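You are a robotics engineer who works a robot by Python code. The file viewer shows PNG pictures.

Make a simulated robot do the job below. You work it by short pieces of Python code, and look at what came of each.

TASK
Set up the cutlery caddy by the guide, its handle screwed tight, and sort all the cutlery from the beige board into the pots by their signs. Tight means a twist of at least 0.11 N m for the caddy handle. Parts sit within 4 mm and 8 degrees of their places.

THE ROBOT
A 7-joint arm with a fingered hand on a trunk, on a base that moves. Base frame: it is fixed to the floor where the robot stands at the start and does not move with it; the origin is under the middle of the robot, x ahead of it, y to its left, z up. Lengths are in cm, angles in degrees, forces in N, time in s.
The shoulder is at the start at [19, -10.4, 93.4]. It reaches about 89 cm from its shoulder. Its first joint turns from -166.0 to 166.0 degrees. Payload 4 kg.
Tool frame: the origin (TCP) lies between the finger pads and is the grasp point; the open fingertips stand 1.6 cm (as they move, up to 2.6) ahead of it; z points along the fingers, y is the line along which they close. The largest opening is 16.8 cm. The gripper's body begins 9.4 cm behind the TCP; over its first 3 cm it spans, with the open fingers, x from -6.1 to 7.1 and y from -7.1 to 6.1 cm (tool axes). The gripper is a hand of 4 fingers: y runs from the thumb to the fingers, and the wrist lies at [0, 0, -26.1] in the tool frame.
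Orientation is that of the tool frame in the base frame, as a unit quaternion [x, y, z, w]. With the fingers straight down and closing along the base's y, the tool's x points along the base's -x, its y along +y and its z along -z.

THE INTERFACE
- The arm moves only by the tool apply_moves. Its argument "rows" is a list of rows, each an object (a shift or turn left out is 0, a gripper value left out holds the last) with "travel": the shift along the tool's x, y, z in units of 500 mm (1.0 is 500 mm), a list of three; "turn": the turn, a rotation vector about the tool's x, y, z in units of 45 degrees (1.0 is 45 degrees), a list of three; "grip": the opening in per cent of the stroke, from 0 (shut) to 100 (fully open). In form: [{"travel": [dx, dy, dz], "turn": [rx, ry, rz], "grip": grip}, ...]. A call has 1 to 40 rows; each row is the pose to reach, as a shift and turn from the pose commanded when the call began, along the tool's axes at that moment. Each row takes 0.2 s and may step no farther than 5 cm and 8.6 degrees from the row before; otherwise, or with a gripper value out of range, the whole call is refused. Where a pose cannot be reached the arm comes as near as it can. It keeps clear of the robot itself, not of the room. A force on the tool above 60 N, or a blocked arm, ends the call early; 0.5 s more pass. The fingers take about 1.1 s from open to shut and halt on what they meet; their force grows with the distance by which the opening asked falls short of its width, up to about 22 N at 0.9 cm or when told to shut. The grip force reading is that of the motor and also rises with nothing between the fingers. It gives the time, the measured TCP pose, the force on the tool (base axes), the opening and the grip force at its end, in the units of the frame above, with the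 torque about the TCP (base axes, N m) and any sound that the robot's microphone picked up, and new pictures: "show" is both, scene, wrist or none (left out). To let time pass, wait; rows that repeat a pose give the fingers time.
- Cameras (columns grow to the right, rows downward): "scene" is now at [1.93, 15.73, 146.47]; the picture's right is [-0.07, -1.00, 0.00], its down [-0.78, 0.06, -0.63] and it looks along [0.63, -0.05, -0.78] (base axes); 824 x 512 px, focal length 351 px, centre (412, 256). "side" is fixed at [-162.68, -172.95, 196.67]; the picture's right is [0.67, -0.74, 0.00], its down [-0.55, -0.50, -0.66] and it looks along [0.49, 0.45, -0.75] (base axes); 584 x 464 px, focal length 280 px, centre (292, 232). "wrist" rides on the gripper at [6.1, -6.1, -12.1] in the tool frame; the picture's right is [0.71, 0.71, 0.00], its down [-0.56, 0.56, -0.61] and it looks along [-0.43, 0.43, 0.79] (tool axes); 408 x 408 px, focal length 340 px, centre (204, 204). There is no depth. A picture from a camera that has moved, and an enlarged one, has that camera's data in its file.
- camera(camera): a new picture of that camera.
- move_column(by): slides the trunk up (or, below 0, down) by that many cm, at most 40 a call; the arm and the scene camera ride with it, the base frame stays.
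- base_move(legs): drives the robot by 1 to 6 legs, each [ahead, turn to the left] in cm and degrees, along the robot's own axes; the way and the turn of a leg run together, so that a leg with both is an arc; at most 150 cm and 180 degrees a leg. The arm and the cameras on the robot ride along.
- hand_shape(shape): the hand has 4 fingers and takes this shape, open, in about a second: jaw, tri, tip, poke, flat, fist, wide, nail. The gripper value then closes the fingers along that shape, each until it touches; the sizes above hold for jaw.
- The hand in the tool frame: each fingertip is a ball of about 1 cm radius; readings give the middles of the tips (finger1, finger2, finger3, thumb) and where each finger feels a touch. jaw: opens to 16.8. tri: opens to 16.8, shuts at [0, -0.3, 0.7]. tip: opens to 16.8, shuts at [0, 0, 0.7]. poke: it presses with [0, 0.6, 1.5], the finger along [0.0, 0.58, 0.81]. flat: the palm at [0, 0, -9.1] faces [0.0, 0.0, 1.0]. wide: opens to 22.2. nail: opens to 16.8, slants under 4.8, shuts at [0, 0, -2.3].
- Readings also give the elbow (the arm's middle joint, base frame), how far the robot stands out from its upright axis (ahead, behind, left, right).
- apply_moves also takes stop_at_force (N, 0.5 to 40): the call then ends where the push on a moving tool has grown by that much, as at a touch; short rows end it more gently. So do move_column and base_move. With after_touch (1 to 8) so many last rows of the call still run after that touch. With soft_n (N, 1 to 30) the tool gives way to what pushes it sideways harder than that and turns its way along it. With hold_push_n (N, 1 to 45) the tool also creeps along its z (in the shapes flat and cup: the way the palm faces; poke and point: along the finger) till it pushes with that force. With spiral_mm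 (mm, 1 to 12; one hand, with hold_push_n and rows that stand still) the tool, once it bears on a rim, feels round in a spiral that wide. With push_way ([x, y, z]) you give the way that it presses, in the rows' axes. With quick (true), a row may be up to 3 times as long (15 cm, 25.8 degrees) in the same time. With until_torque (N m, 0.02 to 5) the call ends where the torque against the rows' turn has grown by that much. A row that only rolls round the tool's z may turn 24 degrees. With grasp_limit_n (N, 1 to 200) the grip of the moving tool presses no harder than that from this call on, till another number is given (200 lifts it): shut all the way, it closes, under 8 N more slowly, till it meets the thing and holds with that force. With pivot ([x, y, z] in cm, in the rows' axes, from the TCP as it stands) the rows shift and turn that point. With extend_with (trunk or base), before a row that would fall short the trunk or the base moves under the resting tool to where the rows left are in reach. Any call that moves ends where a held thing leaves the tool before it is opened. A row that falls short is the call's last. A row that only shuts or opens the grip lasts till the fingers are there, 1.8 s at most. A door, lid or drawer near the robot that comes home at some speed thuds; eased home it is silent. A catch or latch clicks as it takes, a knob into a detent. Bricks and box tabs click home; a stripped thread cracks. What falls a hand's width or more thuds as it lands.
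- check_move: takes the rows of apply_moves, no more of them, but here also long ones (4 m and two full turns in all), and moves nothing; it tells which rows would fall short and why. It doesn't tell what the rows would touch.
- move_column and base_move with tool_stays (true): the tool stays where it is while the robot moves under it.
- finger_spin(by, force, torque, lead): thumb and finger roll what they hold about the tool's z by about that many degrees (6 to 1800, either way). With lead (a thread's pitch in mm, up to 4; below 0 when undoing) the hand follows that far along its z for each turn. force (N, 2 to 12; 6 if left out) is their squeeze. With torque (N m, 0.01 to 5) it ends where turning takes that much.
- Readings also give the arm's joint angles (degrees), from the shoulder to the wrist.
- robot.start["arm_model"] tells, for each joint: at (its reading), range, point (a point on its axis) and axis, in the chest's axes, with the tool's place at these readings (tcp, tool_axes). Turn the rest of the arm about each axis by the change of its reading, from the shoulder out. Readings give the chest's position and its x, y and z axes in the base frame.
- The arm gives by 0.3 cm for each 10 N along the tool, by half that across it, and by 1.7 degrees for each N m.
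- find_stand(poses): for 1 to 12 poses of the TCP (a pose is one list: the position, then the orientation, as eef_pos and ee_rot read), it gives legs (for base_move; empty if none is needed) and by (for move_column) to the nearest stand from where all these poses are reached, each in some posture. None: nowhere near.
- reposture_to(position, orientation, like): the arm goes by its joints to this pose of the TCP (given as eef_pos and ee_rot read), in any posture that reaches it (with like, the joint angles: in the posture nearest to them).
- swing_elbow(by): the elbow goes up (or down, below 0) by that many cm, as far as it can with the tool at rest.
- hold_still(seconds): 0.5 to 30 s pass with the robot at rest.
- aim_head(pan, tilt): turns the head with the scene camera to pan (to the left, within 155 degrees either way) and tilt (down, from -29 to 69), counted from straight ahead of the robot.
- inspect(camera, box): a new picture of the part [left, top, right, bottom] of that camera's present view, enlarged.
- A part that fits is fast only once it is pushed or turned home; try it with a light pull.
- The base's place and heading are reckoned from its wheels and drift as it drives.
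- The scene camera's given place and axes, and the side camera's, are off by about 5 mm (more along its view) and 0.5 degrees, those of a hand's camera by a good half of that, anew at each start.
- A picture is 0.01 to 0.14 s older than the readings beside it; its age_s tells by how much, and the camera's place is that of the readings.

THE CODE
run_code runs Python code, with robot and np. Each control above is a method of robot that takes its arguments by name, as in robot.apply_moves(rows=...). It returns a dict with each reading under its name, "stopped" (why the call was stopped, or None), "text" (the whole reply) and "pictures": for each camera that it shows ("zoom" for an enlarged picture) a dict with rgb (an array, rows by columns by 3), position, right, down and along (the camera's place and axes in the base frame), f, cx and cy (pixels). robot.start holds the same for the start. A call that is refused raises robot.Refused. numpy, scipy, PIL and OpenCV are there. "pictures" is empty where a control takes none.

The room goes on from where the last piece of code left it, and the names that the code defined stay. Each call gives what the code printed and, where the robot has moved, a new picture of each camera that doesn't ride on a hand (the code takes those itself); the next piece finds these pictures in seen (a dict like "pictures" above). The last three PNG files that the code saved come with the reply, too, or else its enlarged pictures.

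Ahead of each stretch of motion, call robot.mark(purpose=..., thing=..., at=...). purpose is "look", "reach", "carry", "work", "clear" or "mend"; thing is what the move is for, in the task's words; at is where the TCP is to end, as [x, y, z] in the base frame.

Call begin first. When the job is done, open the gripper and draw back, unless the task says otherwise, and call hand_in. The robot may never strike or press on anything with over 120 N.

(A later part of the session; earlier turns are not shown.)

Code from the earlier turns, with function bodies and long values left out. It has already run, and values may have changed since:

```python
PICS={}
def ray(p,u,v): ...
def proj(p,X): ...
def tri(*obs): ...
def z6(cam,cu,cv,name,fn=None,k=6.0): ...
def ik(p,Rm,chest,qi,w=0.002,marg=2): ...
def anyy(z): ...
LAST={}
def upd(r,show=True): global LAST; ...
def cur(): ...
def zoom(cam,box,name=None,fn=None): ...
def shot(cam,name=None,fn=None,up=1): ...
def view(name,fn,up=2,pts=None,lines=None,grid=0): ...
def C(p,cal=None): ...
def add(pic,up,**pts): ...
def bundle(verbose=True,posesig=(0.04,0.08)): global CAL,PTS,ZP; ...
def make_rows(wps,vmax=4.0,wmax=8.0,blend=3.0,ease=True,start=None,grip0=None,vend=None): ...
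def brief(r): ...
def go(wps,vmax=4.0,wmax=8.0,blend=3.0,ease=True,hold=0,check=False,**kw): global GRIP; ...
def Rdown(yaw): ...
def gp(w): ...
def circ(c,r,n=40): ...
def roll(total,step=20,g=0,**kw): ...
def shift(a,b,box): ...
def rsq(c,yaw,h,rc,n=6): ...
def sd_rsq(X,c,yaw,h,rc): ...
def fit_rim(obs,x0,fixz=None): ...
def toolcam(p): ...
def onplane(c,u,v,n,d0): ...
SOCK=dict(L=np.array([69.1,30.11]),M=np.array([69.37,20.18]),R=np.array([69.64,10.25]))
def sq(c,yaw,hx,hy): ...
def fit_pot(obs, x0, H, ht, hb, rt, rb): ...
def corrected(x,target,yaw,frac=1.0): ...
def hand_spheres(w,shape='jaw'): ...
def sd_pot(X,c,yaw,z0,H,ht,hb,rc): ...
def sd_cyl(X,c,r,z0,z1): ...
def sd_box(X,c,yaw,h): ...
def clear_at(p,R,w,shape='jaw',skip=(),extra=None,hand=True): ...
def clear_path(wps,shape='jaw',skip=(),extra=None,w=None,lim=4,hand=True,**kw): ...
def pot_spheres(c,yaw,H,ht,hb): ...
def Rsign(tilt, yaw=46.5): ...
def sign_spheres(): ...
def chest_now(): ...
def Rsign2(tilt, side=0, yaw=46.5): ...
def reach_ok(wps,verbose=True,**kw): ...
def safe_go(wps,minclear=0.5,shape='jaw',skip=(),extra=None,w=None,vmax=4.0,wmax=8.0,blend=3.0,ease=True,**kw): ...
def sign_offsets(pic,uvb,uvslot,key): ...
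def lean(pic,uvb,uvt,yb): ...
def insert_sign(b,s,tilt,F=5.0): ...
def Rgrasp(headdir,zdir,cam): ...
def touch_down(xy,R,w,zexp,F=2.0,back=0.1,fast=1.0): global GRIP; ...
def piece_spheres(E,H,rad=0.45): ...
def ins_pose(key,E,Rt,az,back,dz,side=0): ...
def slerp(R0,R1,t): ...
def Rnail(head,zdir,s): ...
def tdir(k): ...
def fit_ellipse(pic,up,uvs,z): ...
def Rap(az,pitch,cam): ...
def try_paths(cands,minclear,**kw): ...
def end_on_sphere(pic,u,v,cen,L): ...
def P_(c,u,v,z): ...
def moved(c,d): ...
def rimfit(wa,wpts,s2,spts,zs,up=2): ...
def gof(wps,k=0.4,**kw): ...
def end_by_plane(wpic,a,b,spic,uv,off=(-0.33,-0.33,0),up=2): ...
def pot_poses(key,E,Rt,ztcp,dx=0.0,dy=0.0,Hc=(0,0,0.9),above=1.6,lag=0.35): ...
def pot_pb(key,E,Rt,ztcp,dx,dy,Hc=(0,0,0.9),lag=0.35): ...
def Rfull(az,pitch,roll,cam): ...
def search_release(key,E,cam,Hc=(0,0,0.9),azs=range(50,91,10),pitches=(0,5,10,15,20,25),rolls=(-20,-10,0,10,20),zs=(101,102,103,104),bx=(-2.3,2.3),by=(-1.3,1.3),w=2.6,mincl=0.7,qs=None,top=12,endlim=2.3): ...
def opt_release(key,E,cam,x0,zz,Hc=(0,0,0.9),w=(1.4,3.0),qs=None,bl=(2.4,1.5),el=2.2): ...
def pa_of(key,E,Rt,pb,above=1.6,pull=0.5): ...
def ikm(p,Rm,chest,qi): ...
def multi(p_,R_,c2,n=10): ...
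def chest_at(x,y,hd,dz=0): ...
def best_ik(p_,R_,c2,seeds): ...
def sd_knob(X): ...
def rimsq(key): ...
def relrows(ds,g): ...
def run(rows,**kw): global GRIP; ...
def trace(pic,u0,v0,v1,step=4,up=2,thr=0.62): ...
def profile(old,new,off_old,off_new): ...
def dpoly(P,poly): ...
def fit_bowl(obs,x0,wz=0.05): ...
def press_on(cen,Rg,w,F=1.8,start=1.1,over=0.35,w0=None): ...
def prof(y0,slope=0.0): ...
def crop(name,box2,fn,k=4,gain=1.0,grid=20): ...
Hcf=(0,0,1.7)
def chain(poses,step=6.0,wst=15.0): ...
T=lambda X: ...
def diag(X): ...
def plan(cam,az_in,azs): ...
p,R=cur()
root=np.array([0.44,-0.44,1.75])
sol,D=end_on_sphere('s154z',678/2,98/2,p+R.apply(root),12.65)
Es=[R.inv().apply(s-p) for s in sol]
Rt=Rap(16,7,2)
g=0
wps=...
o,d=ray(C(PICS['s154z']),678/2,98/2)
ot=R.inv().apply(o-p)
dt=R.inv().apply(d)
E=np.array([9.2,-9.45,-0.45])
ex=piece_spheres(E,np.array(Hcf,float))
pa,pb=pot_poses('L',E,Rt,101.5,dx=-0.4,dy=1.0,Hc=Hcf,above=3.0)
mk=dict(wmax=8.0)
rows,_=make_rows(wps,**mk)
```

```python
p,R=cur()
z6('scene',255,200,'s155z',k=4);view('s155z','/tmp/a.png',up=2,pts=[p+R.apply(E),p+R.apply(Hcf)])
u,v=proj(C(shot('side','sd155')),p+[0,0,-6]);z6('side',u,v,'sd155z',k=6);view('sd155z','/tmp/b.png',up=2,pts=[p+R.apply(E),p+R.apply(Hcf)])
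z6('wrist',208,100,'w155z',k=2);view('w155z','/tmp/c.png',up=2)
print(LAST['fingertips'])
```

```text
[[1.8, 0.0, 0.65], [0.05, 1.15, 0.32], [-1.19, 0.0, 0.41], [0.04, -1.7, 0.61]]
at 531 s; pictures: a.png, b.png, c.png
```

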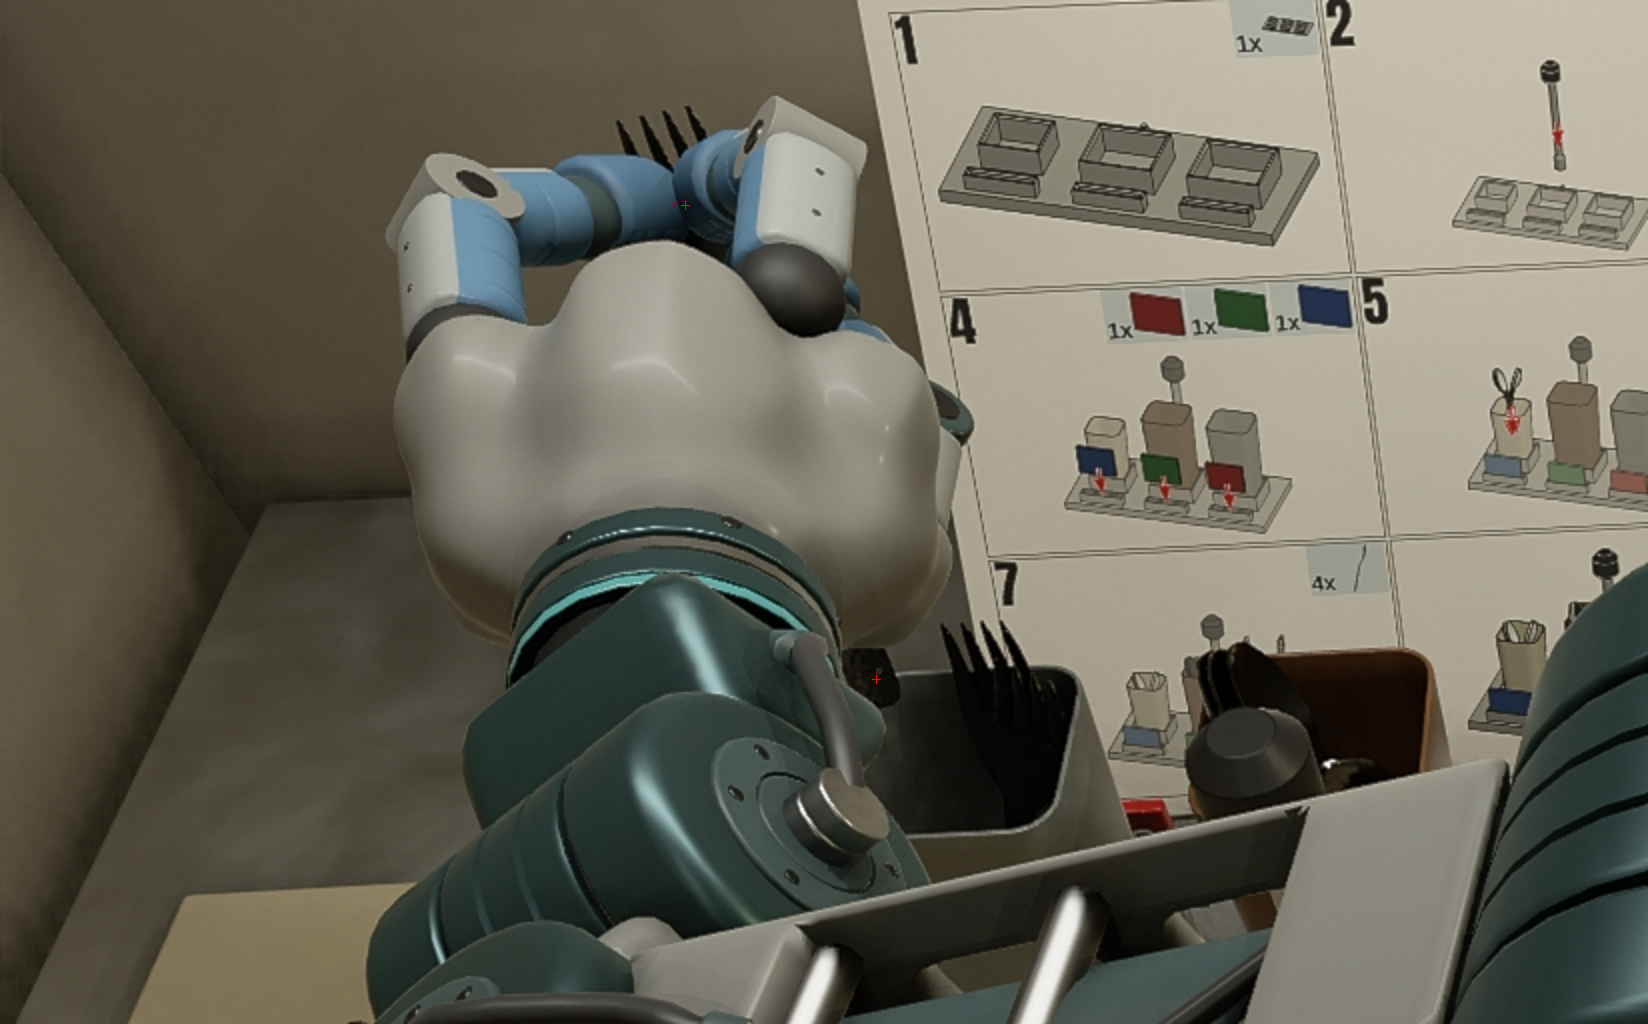

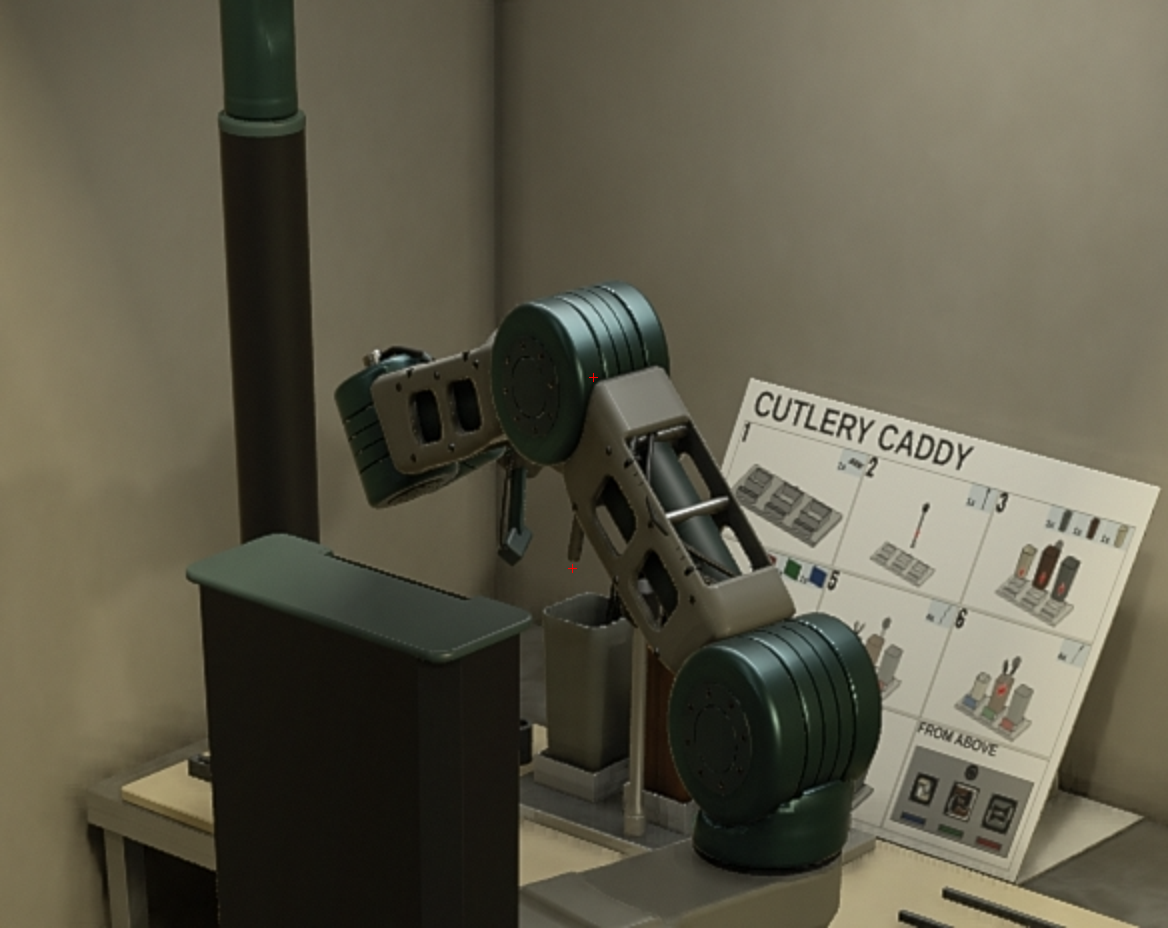

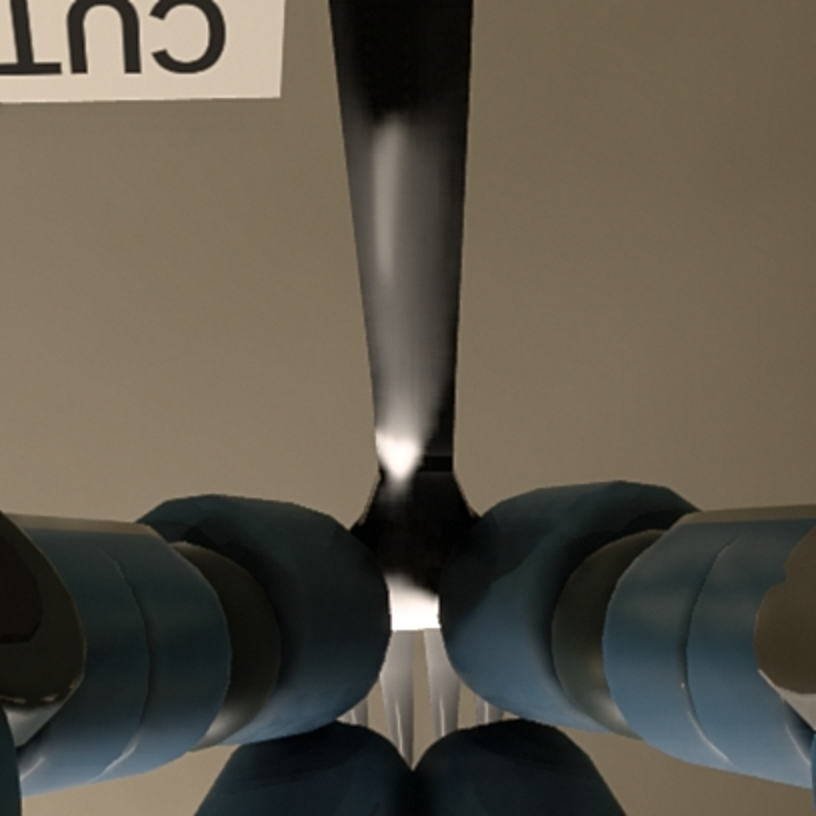

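```python
cs_=C(PICS['s155z']);cd=C(PICS['sd155z'])
sol,D=end_on_sphere('s155z',882/2,707/2,p+R.apply([0.5,-0.5,1.85]),12.75);print([ (s.round(2),R.inv().apply(s-p).round(2)) for s in sol])
rim=[np.array([SOCK['L'][0]+a*3.1,SOCK['L'][1]+b*3.1,95.8]) for a,b in[(-1,-1),(-1,1),(1,1),(1,-1),(-1,-1)]]
print('side rim corners',[(proj(cd,x)*2).round() for x in rim[:4]],'centre',proj(cd,np.r_[SOCK['L'],95.8])*2)
print([proj(cd,s)*2 for s in sol])
print(tri((cs_,882/2,707/2),(cd,573/2,562/2)))
crop('sd155z',(500,480,680,660),'/tmp/a.png',k=5,gain=1.5)
view('s155z','/tmp/b.png',up=2,lines=[rim])
```

```text
[(array([ 63.26,  28.38, 103.86]), array([ 5.29, -7.45, -7.7 ])), (array([67.55, 30.73, 99.53]), array([ 8.68, -9.3 , -2.43]))]
side rim corners [array([583., 629.]), array([528., 611.]), array([577., 591.]), array([633., 609.])] centre [580.31 609.69]
[array([552.39, 527.14]), array([565.37, 566.11])]
(array([67.73, 30.48, 99.71]), [0.34, 0.34])
at 531 s; pictures: a.png, b.png
```

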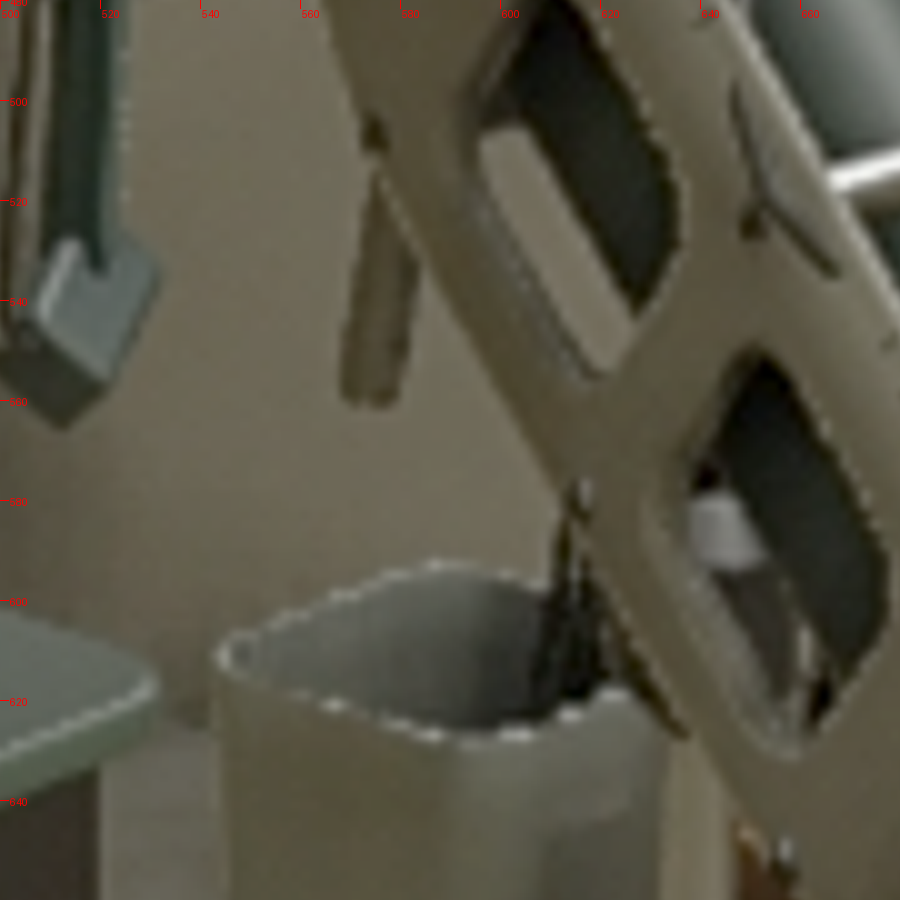

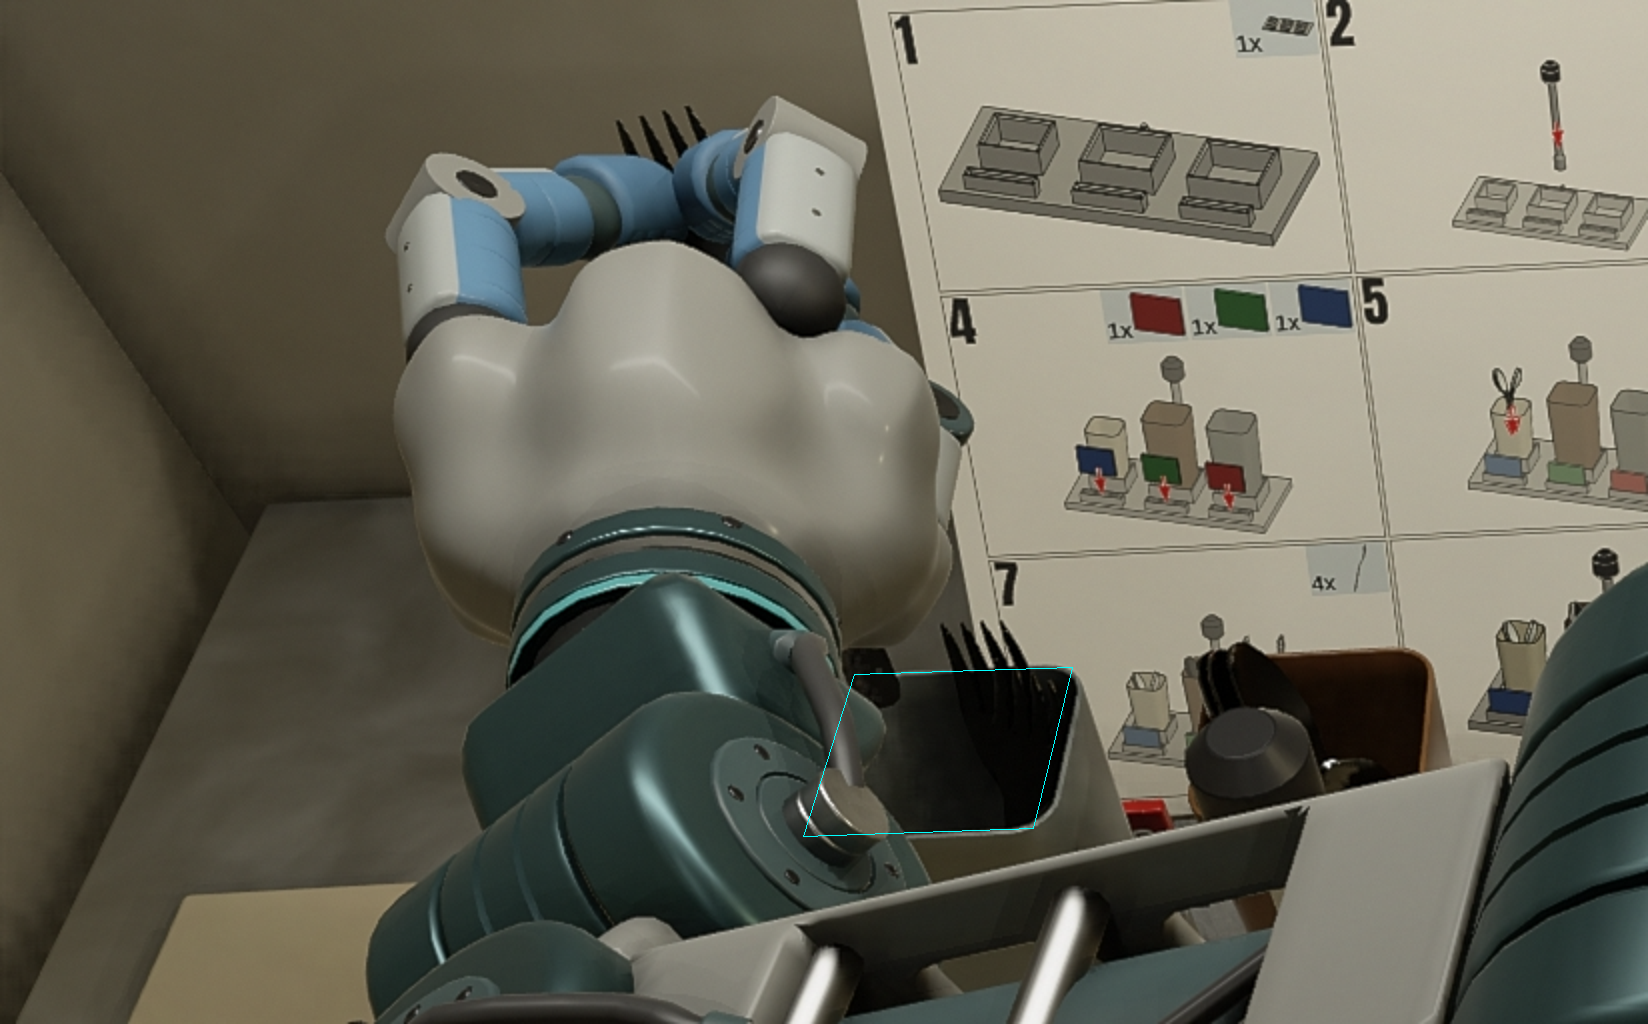

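```python
E=np.array([8.65,-9.25,-2.55]);Hc2=(0.2,-0.2,1.95)
ch=chest_now()
for pitch,zz in[(0,101.8),(-2,102),(2,101.7)]:
    Rt2=Rap(16,pitch,2)
    pa,pb=pot_poses('L',E,Rt2,zz,dx=-0.3,dy=0.9,Hc=Hc2,above=1.2)
    q,er=ik(pb,Rt2,ch,np.array(LAST['joint angles'],float),marg=2)
    print(pitch,q.round(),er,{k:round(v,1) for k,v in clear_at(pb,Rt2,2.0).items() if v<3},{k:round(v,1) for k,v in clear_at(pb+[-0.4,0,0.6],Rt2,3.9).items() if v<3},reach_ok([(pa,Rt2,0,1.0),(pb,Rt2,0,1.2)]))
```

```text
tilt 20.1 end at release [-1.8  0.3 89.1] pa [ 71.5  32.7 109.6] pb [ 70.   32.1 101.8]
0 [ 12. -97.  63.  75.  77. -15.   2.] 0.0004443354387895318 {'knob': 1.8, 'brown': 2.6, 'grey': 0.8, 'spoons': 2.7, 'forks': 0.0} {'knob': 2.2, 'brown': 2.5, 'grey': 1.2, 'spoons': 2.5, 'forks': 0.2} True
tilt 18.1 end at release [-1.6  0.4 89.3] pa [ 71.1  32.6 109.7] pb [ 69.8  32.1 102. ]
-2 [ 12. -98.  65.  74.  79. -16.   3.] 0.0004900456467025321 {'knob': 2.0, 'brown': 2.6, 'grey': 0.9, 'spoons': 2.7, 'forks': 0.2} {'knob': 2.3, 'brown': 2.5, 'grey': 1.2, 'spoons': 2.5, 'forks': 0.4} True
tilt 22.1 end at release [-1.9  0.3 89.1] pa [ 71.9  32.8 109.6] pb [ 70.3  32.2 101.7]
2 [ 12. -97.  61.  76.  75. -13.   0.] 0.0003960963006320662 {'knob': 1.7, 'brown': 2.6, 'grey': 0.8, 'spoons': 2.6, 'forks': -0.2} {'knob': 2.2, 'brown': 2.5, 'grey': 1.2, 'spoons': 2.5, 'forks': 0.1} True
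at 531 s; pictures: scene, side
```

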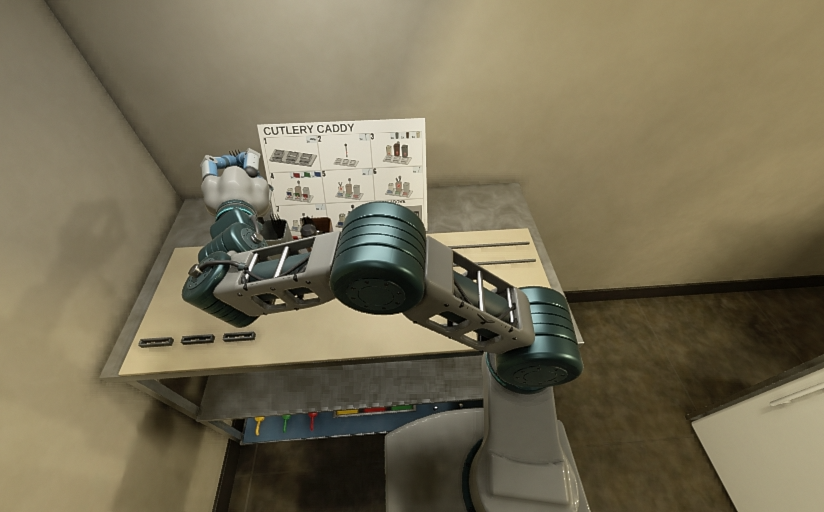

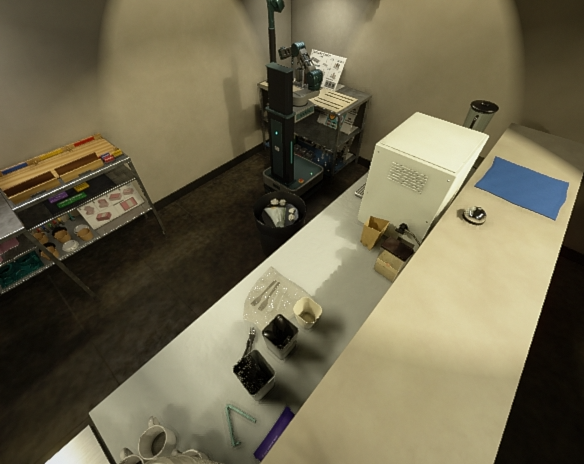

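```python
Rt2=Rap(16,-1,2)
pa,pb=pot_poses('L',E,Rt2,101.9,dx=-0.3,dy=0.9,Hc=Hc2,above=1.2)
robot.mark(purpose='carry',thing='fork',at=pb.tolist())
wps=[(pa+[-0.2,-0.2,0],Rt2,0,0.9),(pb,Rt2,0,1.1)]
r=go(wps,wmax=2.5,stop_at_force=2.5)
z6('scene',265,225,'s156z',k=4);view('s156z','/tmp/a.png',up=2)
p,R=cur();u,v=proj(C(PICS['sd155']),p+[0,0,-4]);z6('side',u,v,'sd156z',k=6);view('sd156z','/tmp/b.png',up=2)
shot('wrist','w156','/tmp/c.png',up=2)
```

```text
tilt 19.1 end at release [-1.7  0.4 89.2] pa [ 71.3  32.7 109.7] pb [ 69.9  32.1 101.9]
t 535.2 pos [ 69.88  32.33 101.89] z [0.96 0.28 0.02] y [-0.21  0.68  0.71] | F [-0.6, -0.4, -0.1] T [0.03, 0.01, 0.0] w 1.75 gf 3.2 | q [10.5, -95.7, 63.3, 76.8, 78.0, -15.6, 3.4] | stop: None
    touch: [[2.01, -0.42, 1.53], -, -, [0.49, -1.79, 1.53]]
    joints allow a turn about the tool's z of: [210.0, -190.0]
at 535 s; pictures: scene, side, a.png, b.png, c.png
```

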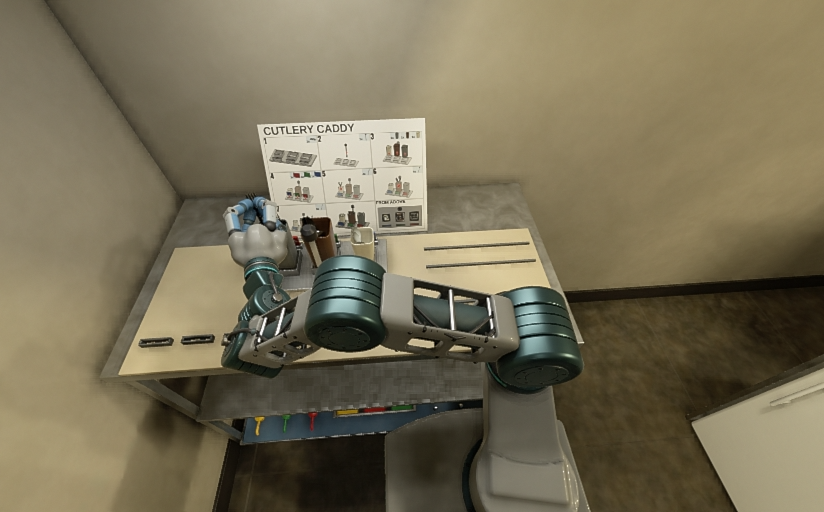

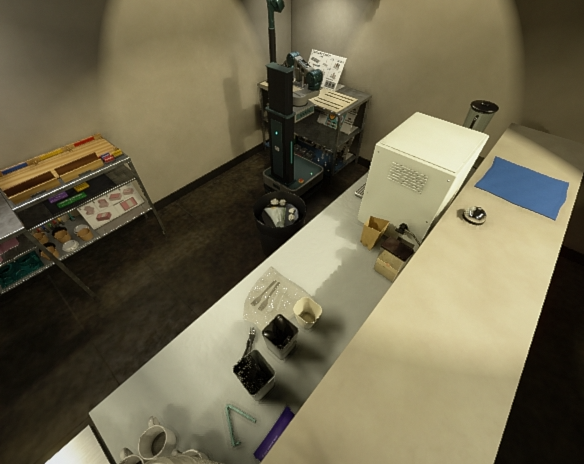

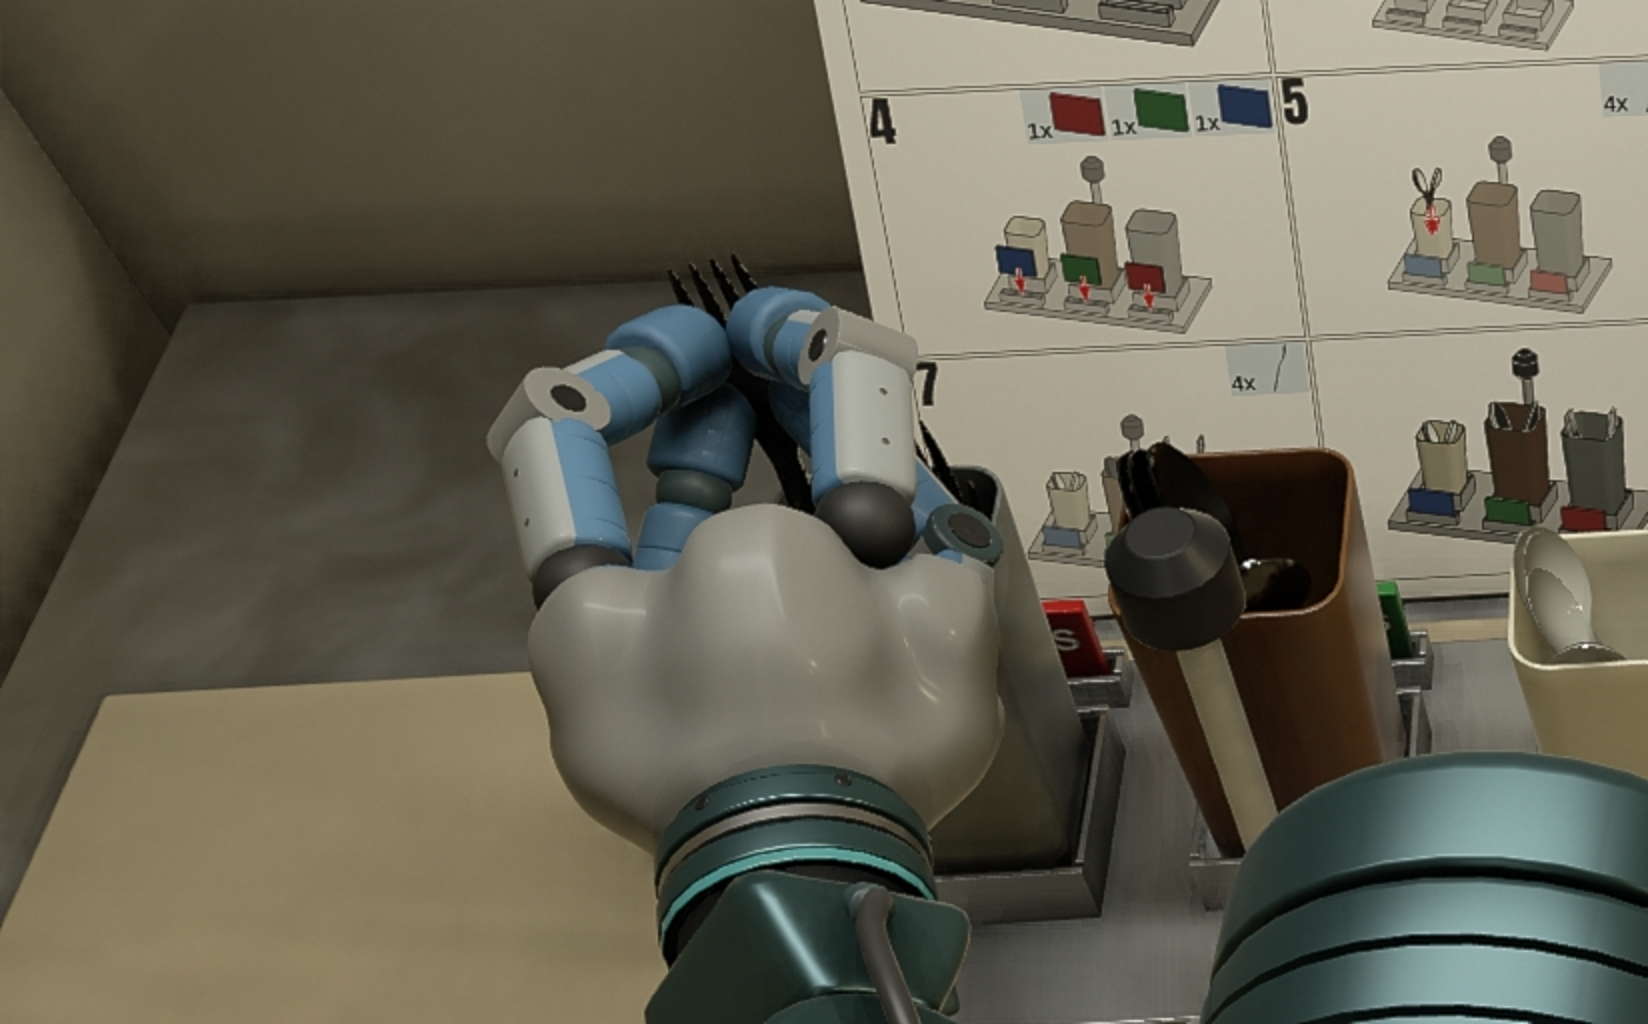

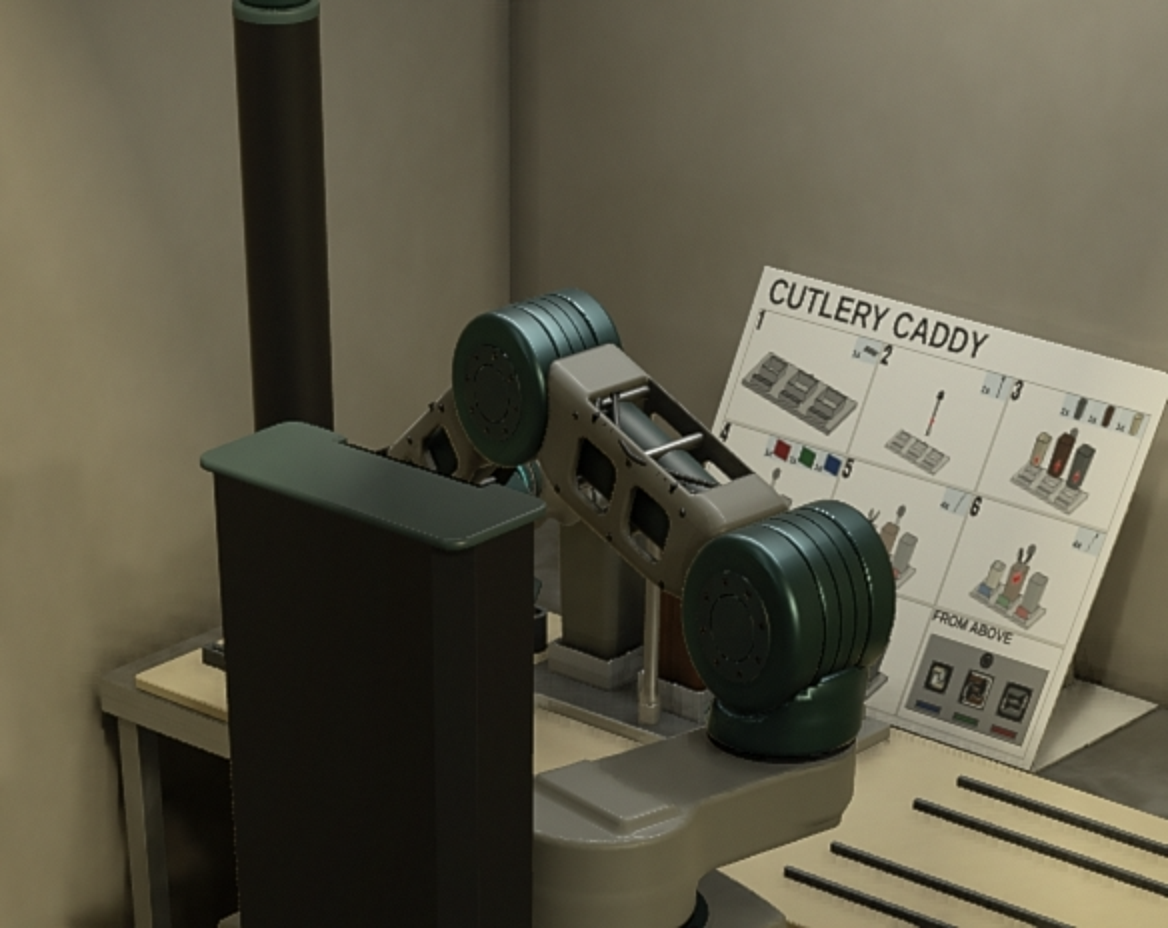

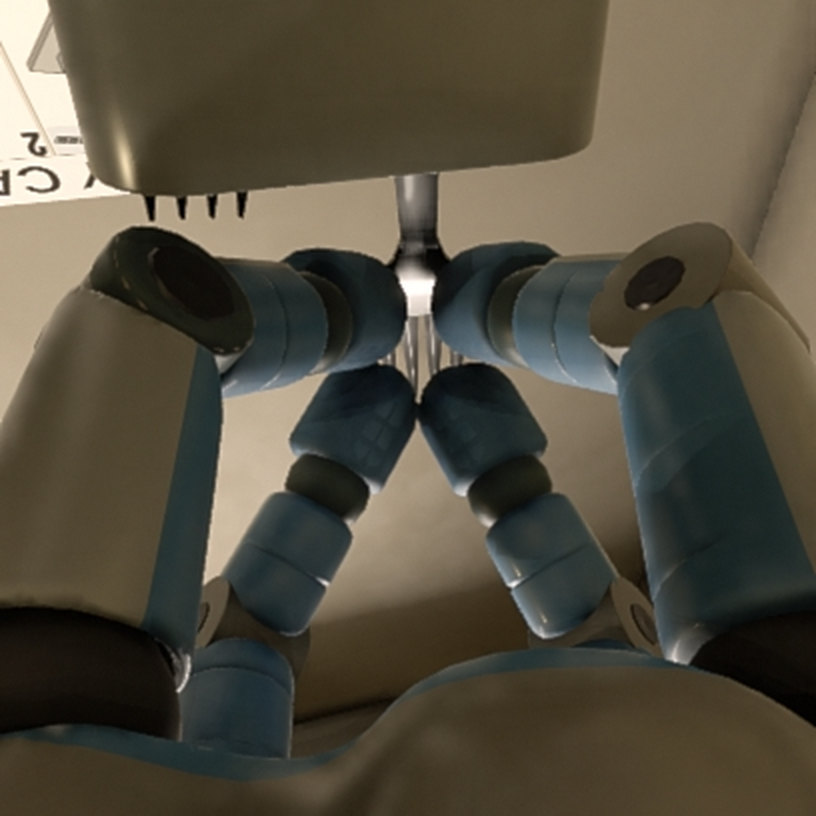

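```python
robot.mark(purpose='clear',thing='fork',at=(cur()[0]+[-0.8,-0.45,0.5]).tolist())
rows=relrows([[-0.15,-0.25,-0.05],[-0.3,-0.45,-0.1]],0)+relrows([[-0.35,-0.45,0.0],[-0.5,-0.45,0.15],[-0.65,-0.45,0.35],[-0.8,-0.45,0.5]],gp(3.9))
r=run(rows)
print(r['text'][-300:])
z6('scene',265,225,'s157z',k=4);view('s157z','/tmp/a.png',up=2)
shot('wrist','w157','/tmp/c.png',up=2)
```

```text
t 536.7 pos [ 68.99  31.92 102.45] z [0.96 0.28 0.02] y [-0.21  0.68  0.7 ] | F [1.2, -0.7, 0.0] T [0.0, 0.01, 0.02] w 3.93 gf 0.0 | q [11.4, -97.6, 62.1, 78.3, 78.7, -14.9, 3.9] | stop: None
    joints allow a turn about the tool's z of: [210.0, -190.0]
[[2.9, -0.01, 0.57], [0.0, 2.92, 0.72], [-2.91, 0.01, 0.74], [0.0, -2.83, 0.74]]
z of: [210.0, -190.0]
trunk travel left (down, up): [-56.4, 2.6]
robot x, y, heading: [12.56, -14.24, 1.2]
stands out: [60.3, 26.0, 50.0, 26.7]
chest position: [12.53, -14.3, 107.91]
chest axes: [[0.9997, 0.023, 0.0001], [-0.023, 0.9997, -0.0002], [-0.0001, 0.0002, 1.0]]
head pan, tilt: [-4.2, 51.0]
at 537 s; pictures: scene, side, a.png, c.png
```

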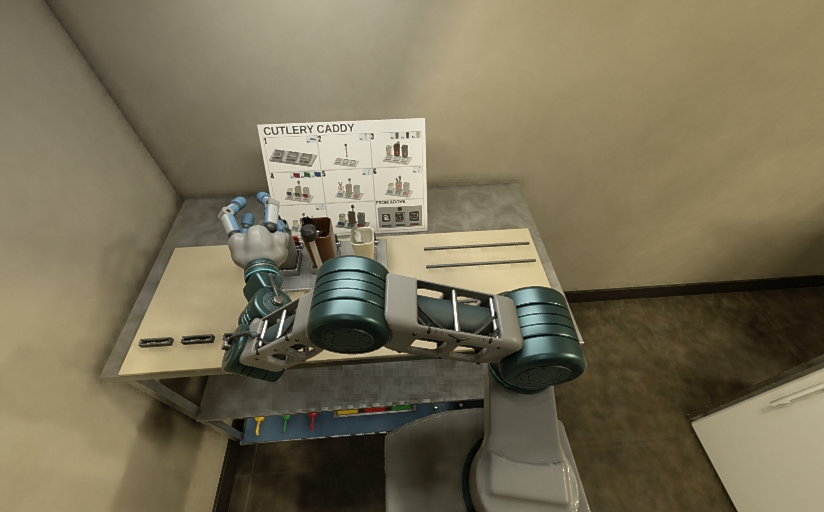

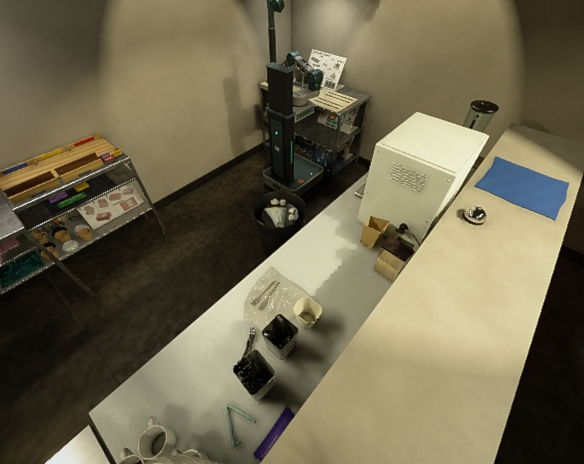

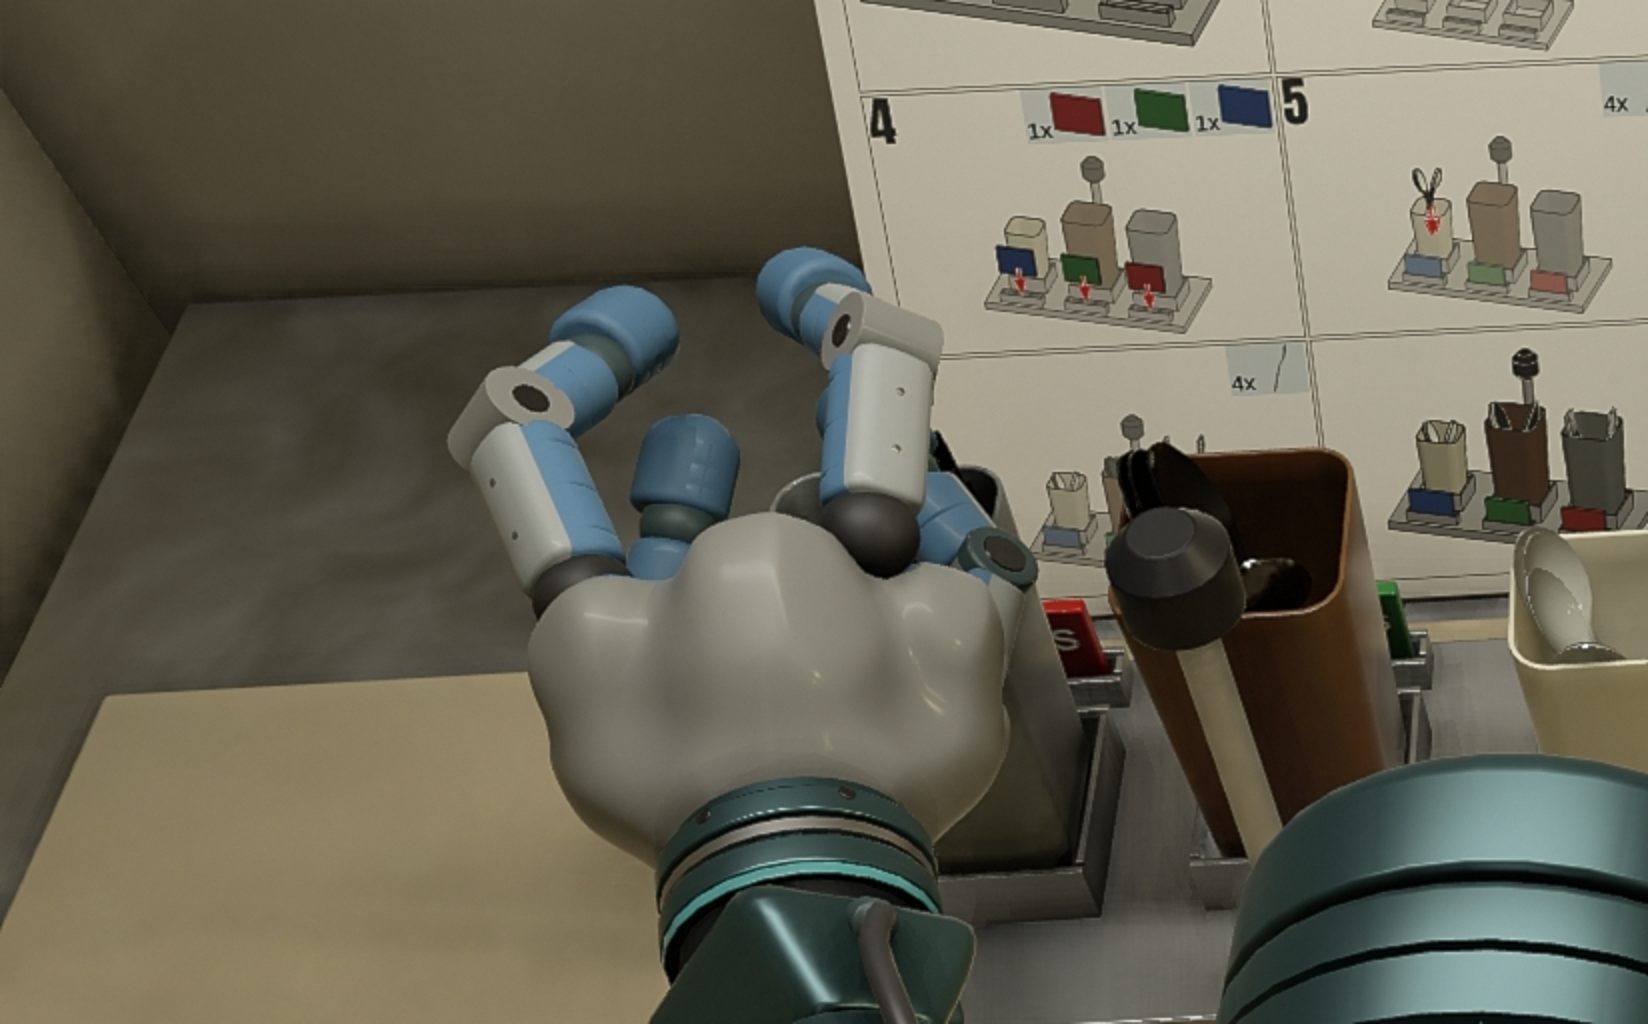

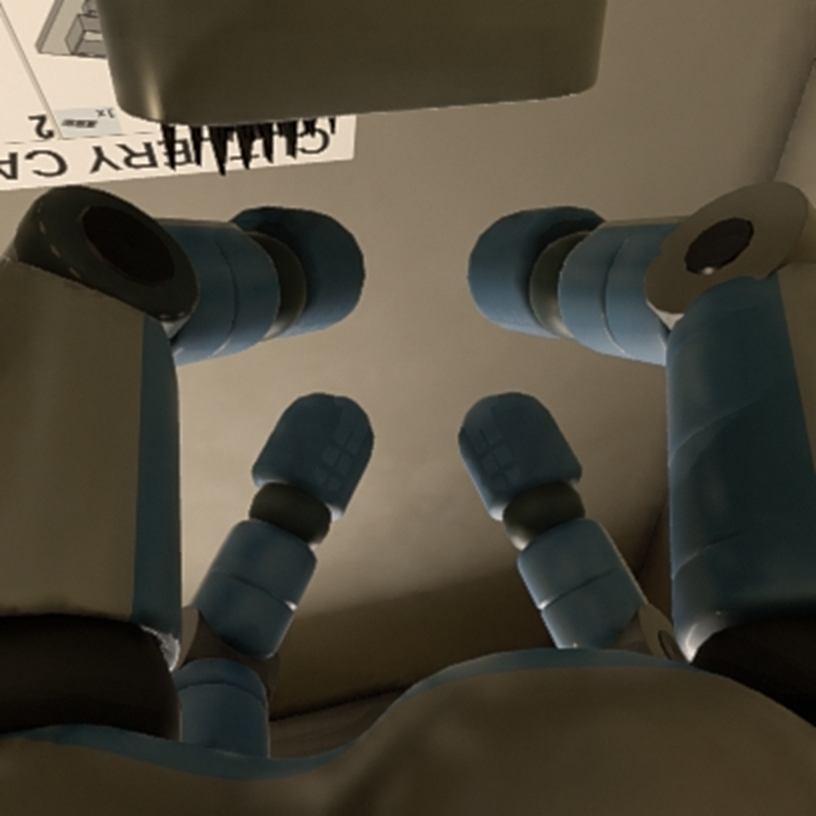

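```python
p,R=cur()
pv=np.array([69.5,20.5,113.]);Rv=Rap(0,92,2)
wps=[(p+[-1.2,0.3,3.5],Rap(16,4,2),gp(4.0),2.0),(np.array([67.5,30,110.5]),Rap(15,30,2),gp(7)),(pv,Rv,gp(13))]
robot.mark(purpose='clear',thing='cutlery caddy',at=pv.tolist())
r=safe_go(wps,minclear=0.3)
shot('wrist','w158','/tmp/c.png',up=2)
```

```text
CHECK: would fall short: row 13, 14, 15 (row 13: the arm can't take that pose from this posture; short by 1.3 cm and 8.0 degrees; another posture of the arm reaches the last pose; with extend_with the robot looks for a place from which the rows are in reach)
15 rows; clearances: {'rod': (3.9, 0), 'knob': (2.6, 0), 'brown': (2.7, 0), 'grey': (1.7, 0), 'spoons': (2.7, 0), 'forks': (0.8, 0)}
NOT RUN
at 537 s; pictures: scene, side, c.png
```

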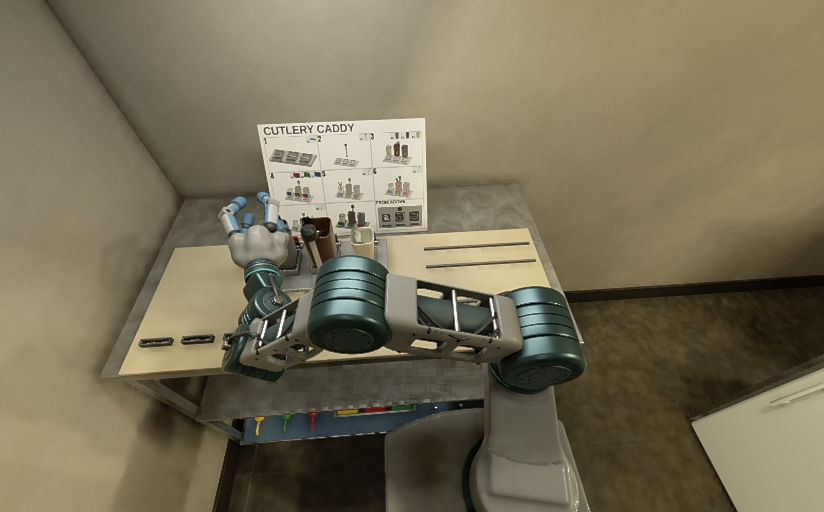

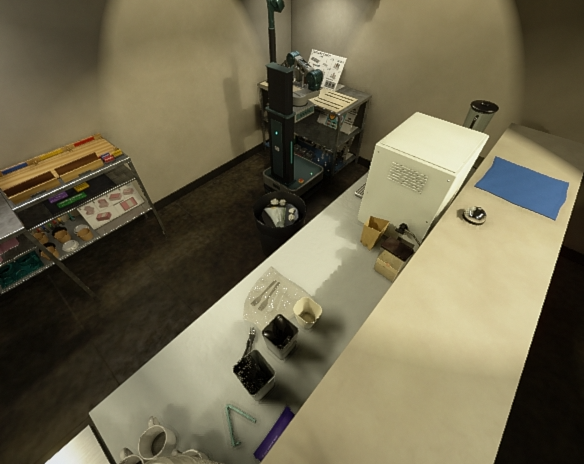

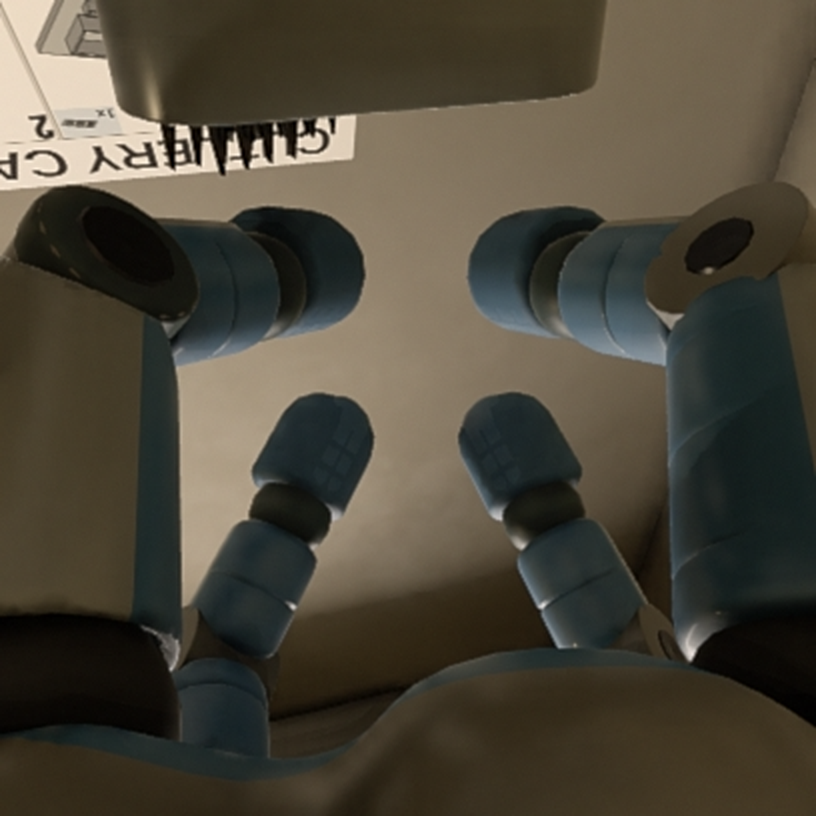

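```python
for pv,pit in[(np.array([66.,20.,109.]),80),(np.array([65.,20.,109.]),72)]:
    Rv=Rap(5,pit,2)
    wps=[(p+[-1.2,0.3,3.5],Rap(16,4,2),gp(4.0),2.0),(np.array([67,30,110.]),Rap(15,32,2),gp(7)),(pv,Rv,gp(13))]
    if reach_ok(wps) and clear_path(wps)>0.3:
        robot.mark(purpose='clear',thing='cutlery caddy',at=pv.tolist())
        r=go(wps);break
shot('wrist','w158','/tmp/c.png',up=2)
```

```text
13 rows; clearances: {'rod': (3.9, 0), 'knob': (2.6, 0), 'brown': (2.7, 0), 'grey': (1.7, 0), 'spoons': (2.7, 0), 'forks': (0.8, 0)}
t 539.8 pos [ 66.07  19.82 109.06] z [ 0.17  0.02 -0.98] y [0.63 0.77 0.13] | F [0.2, -0.7, -0.7] T [0.01, 0.01, -0.02] w 13.1 gf 0.1 | q [-15.2, -39.5, 24.0, 64.4, 57.6, 80.9, -51.8] | stop: None
    joints allow a turn about the tool's z of: [250.0, -130.0]
at 540 s; pictures: scene, side, c.png
```

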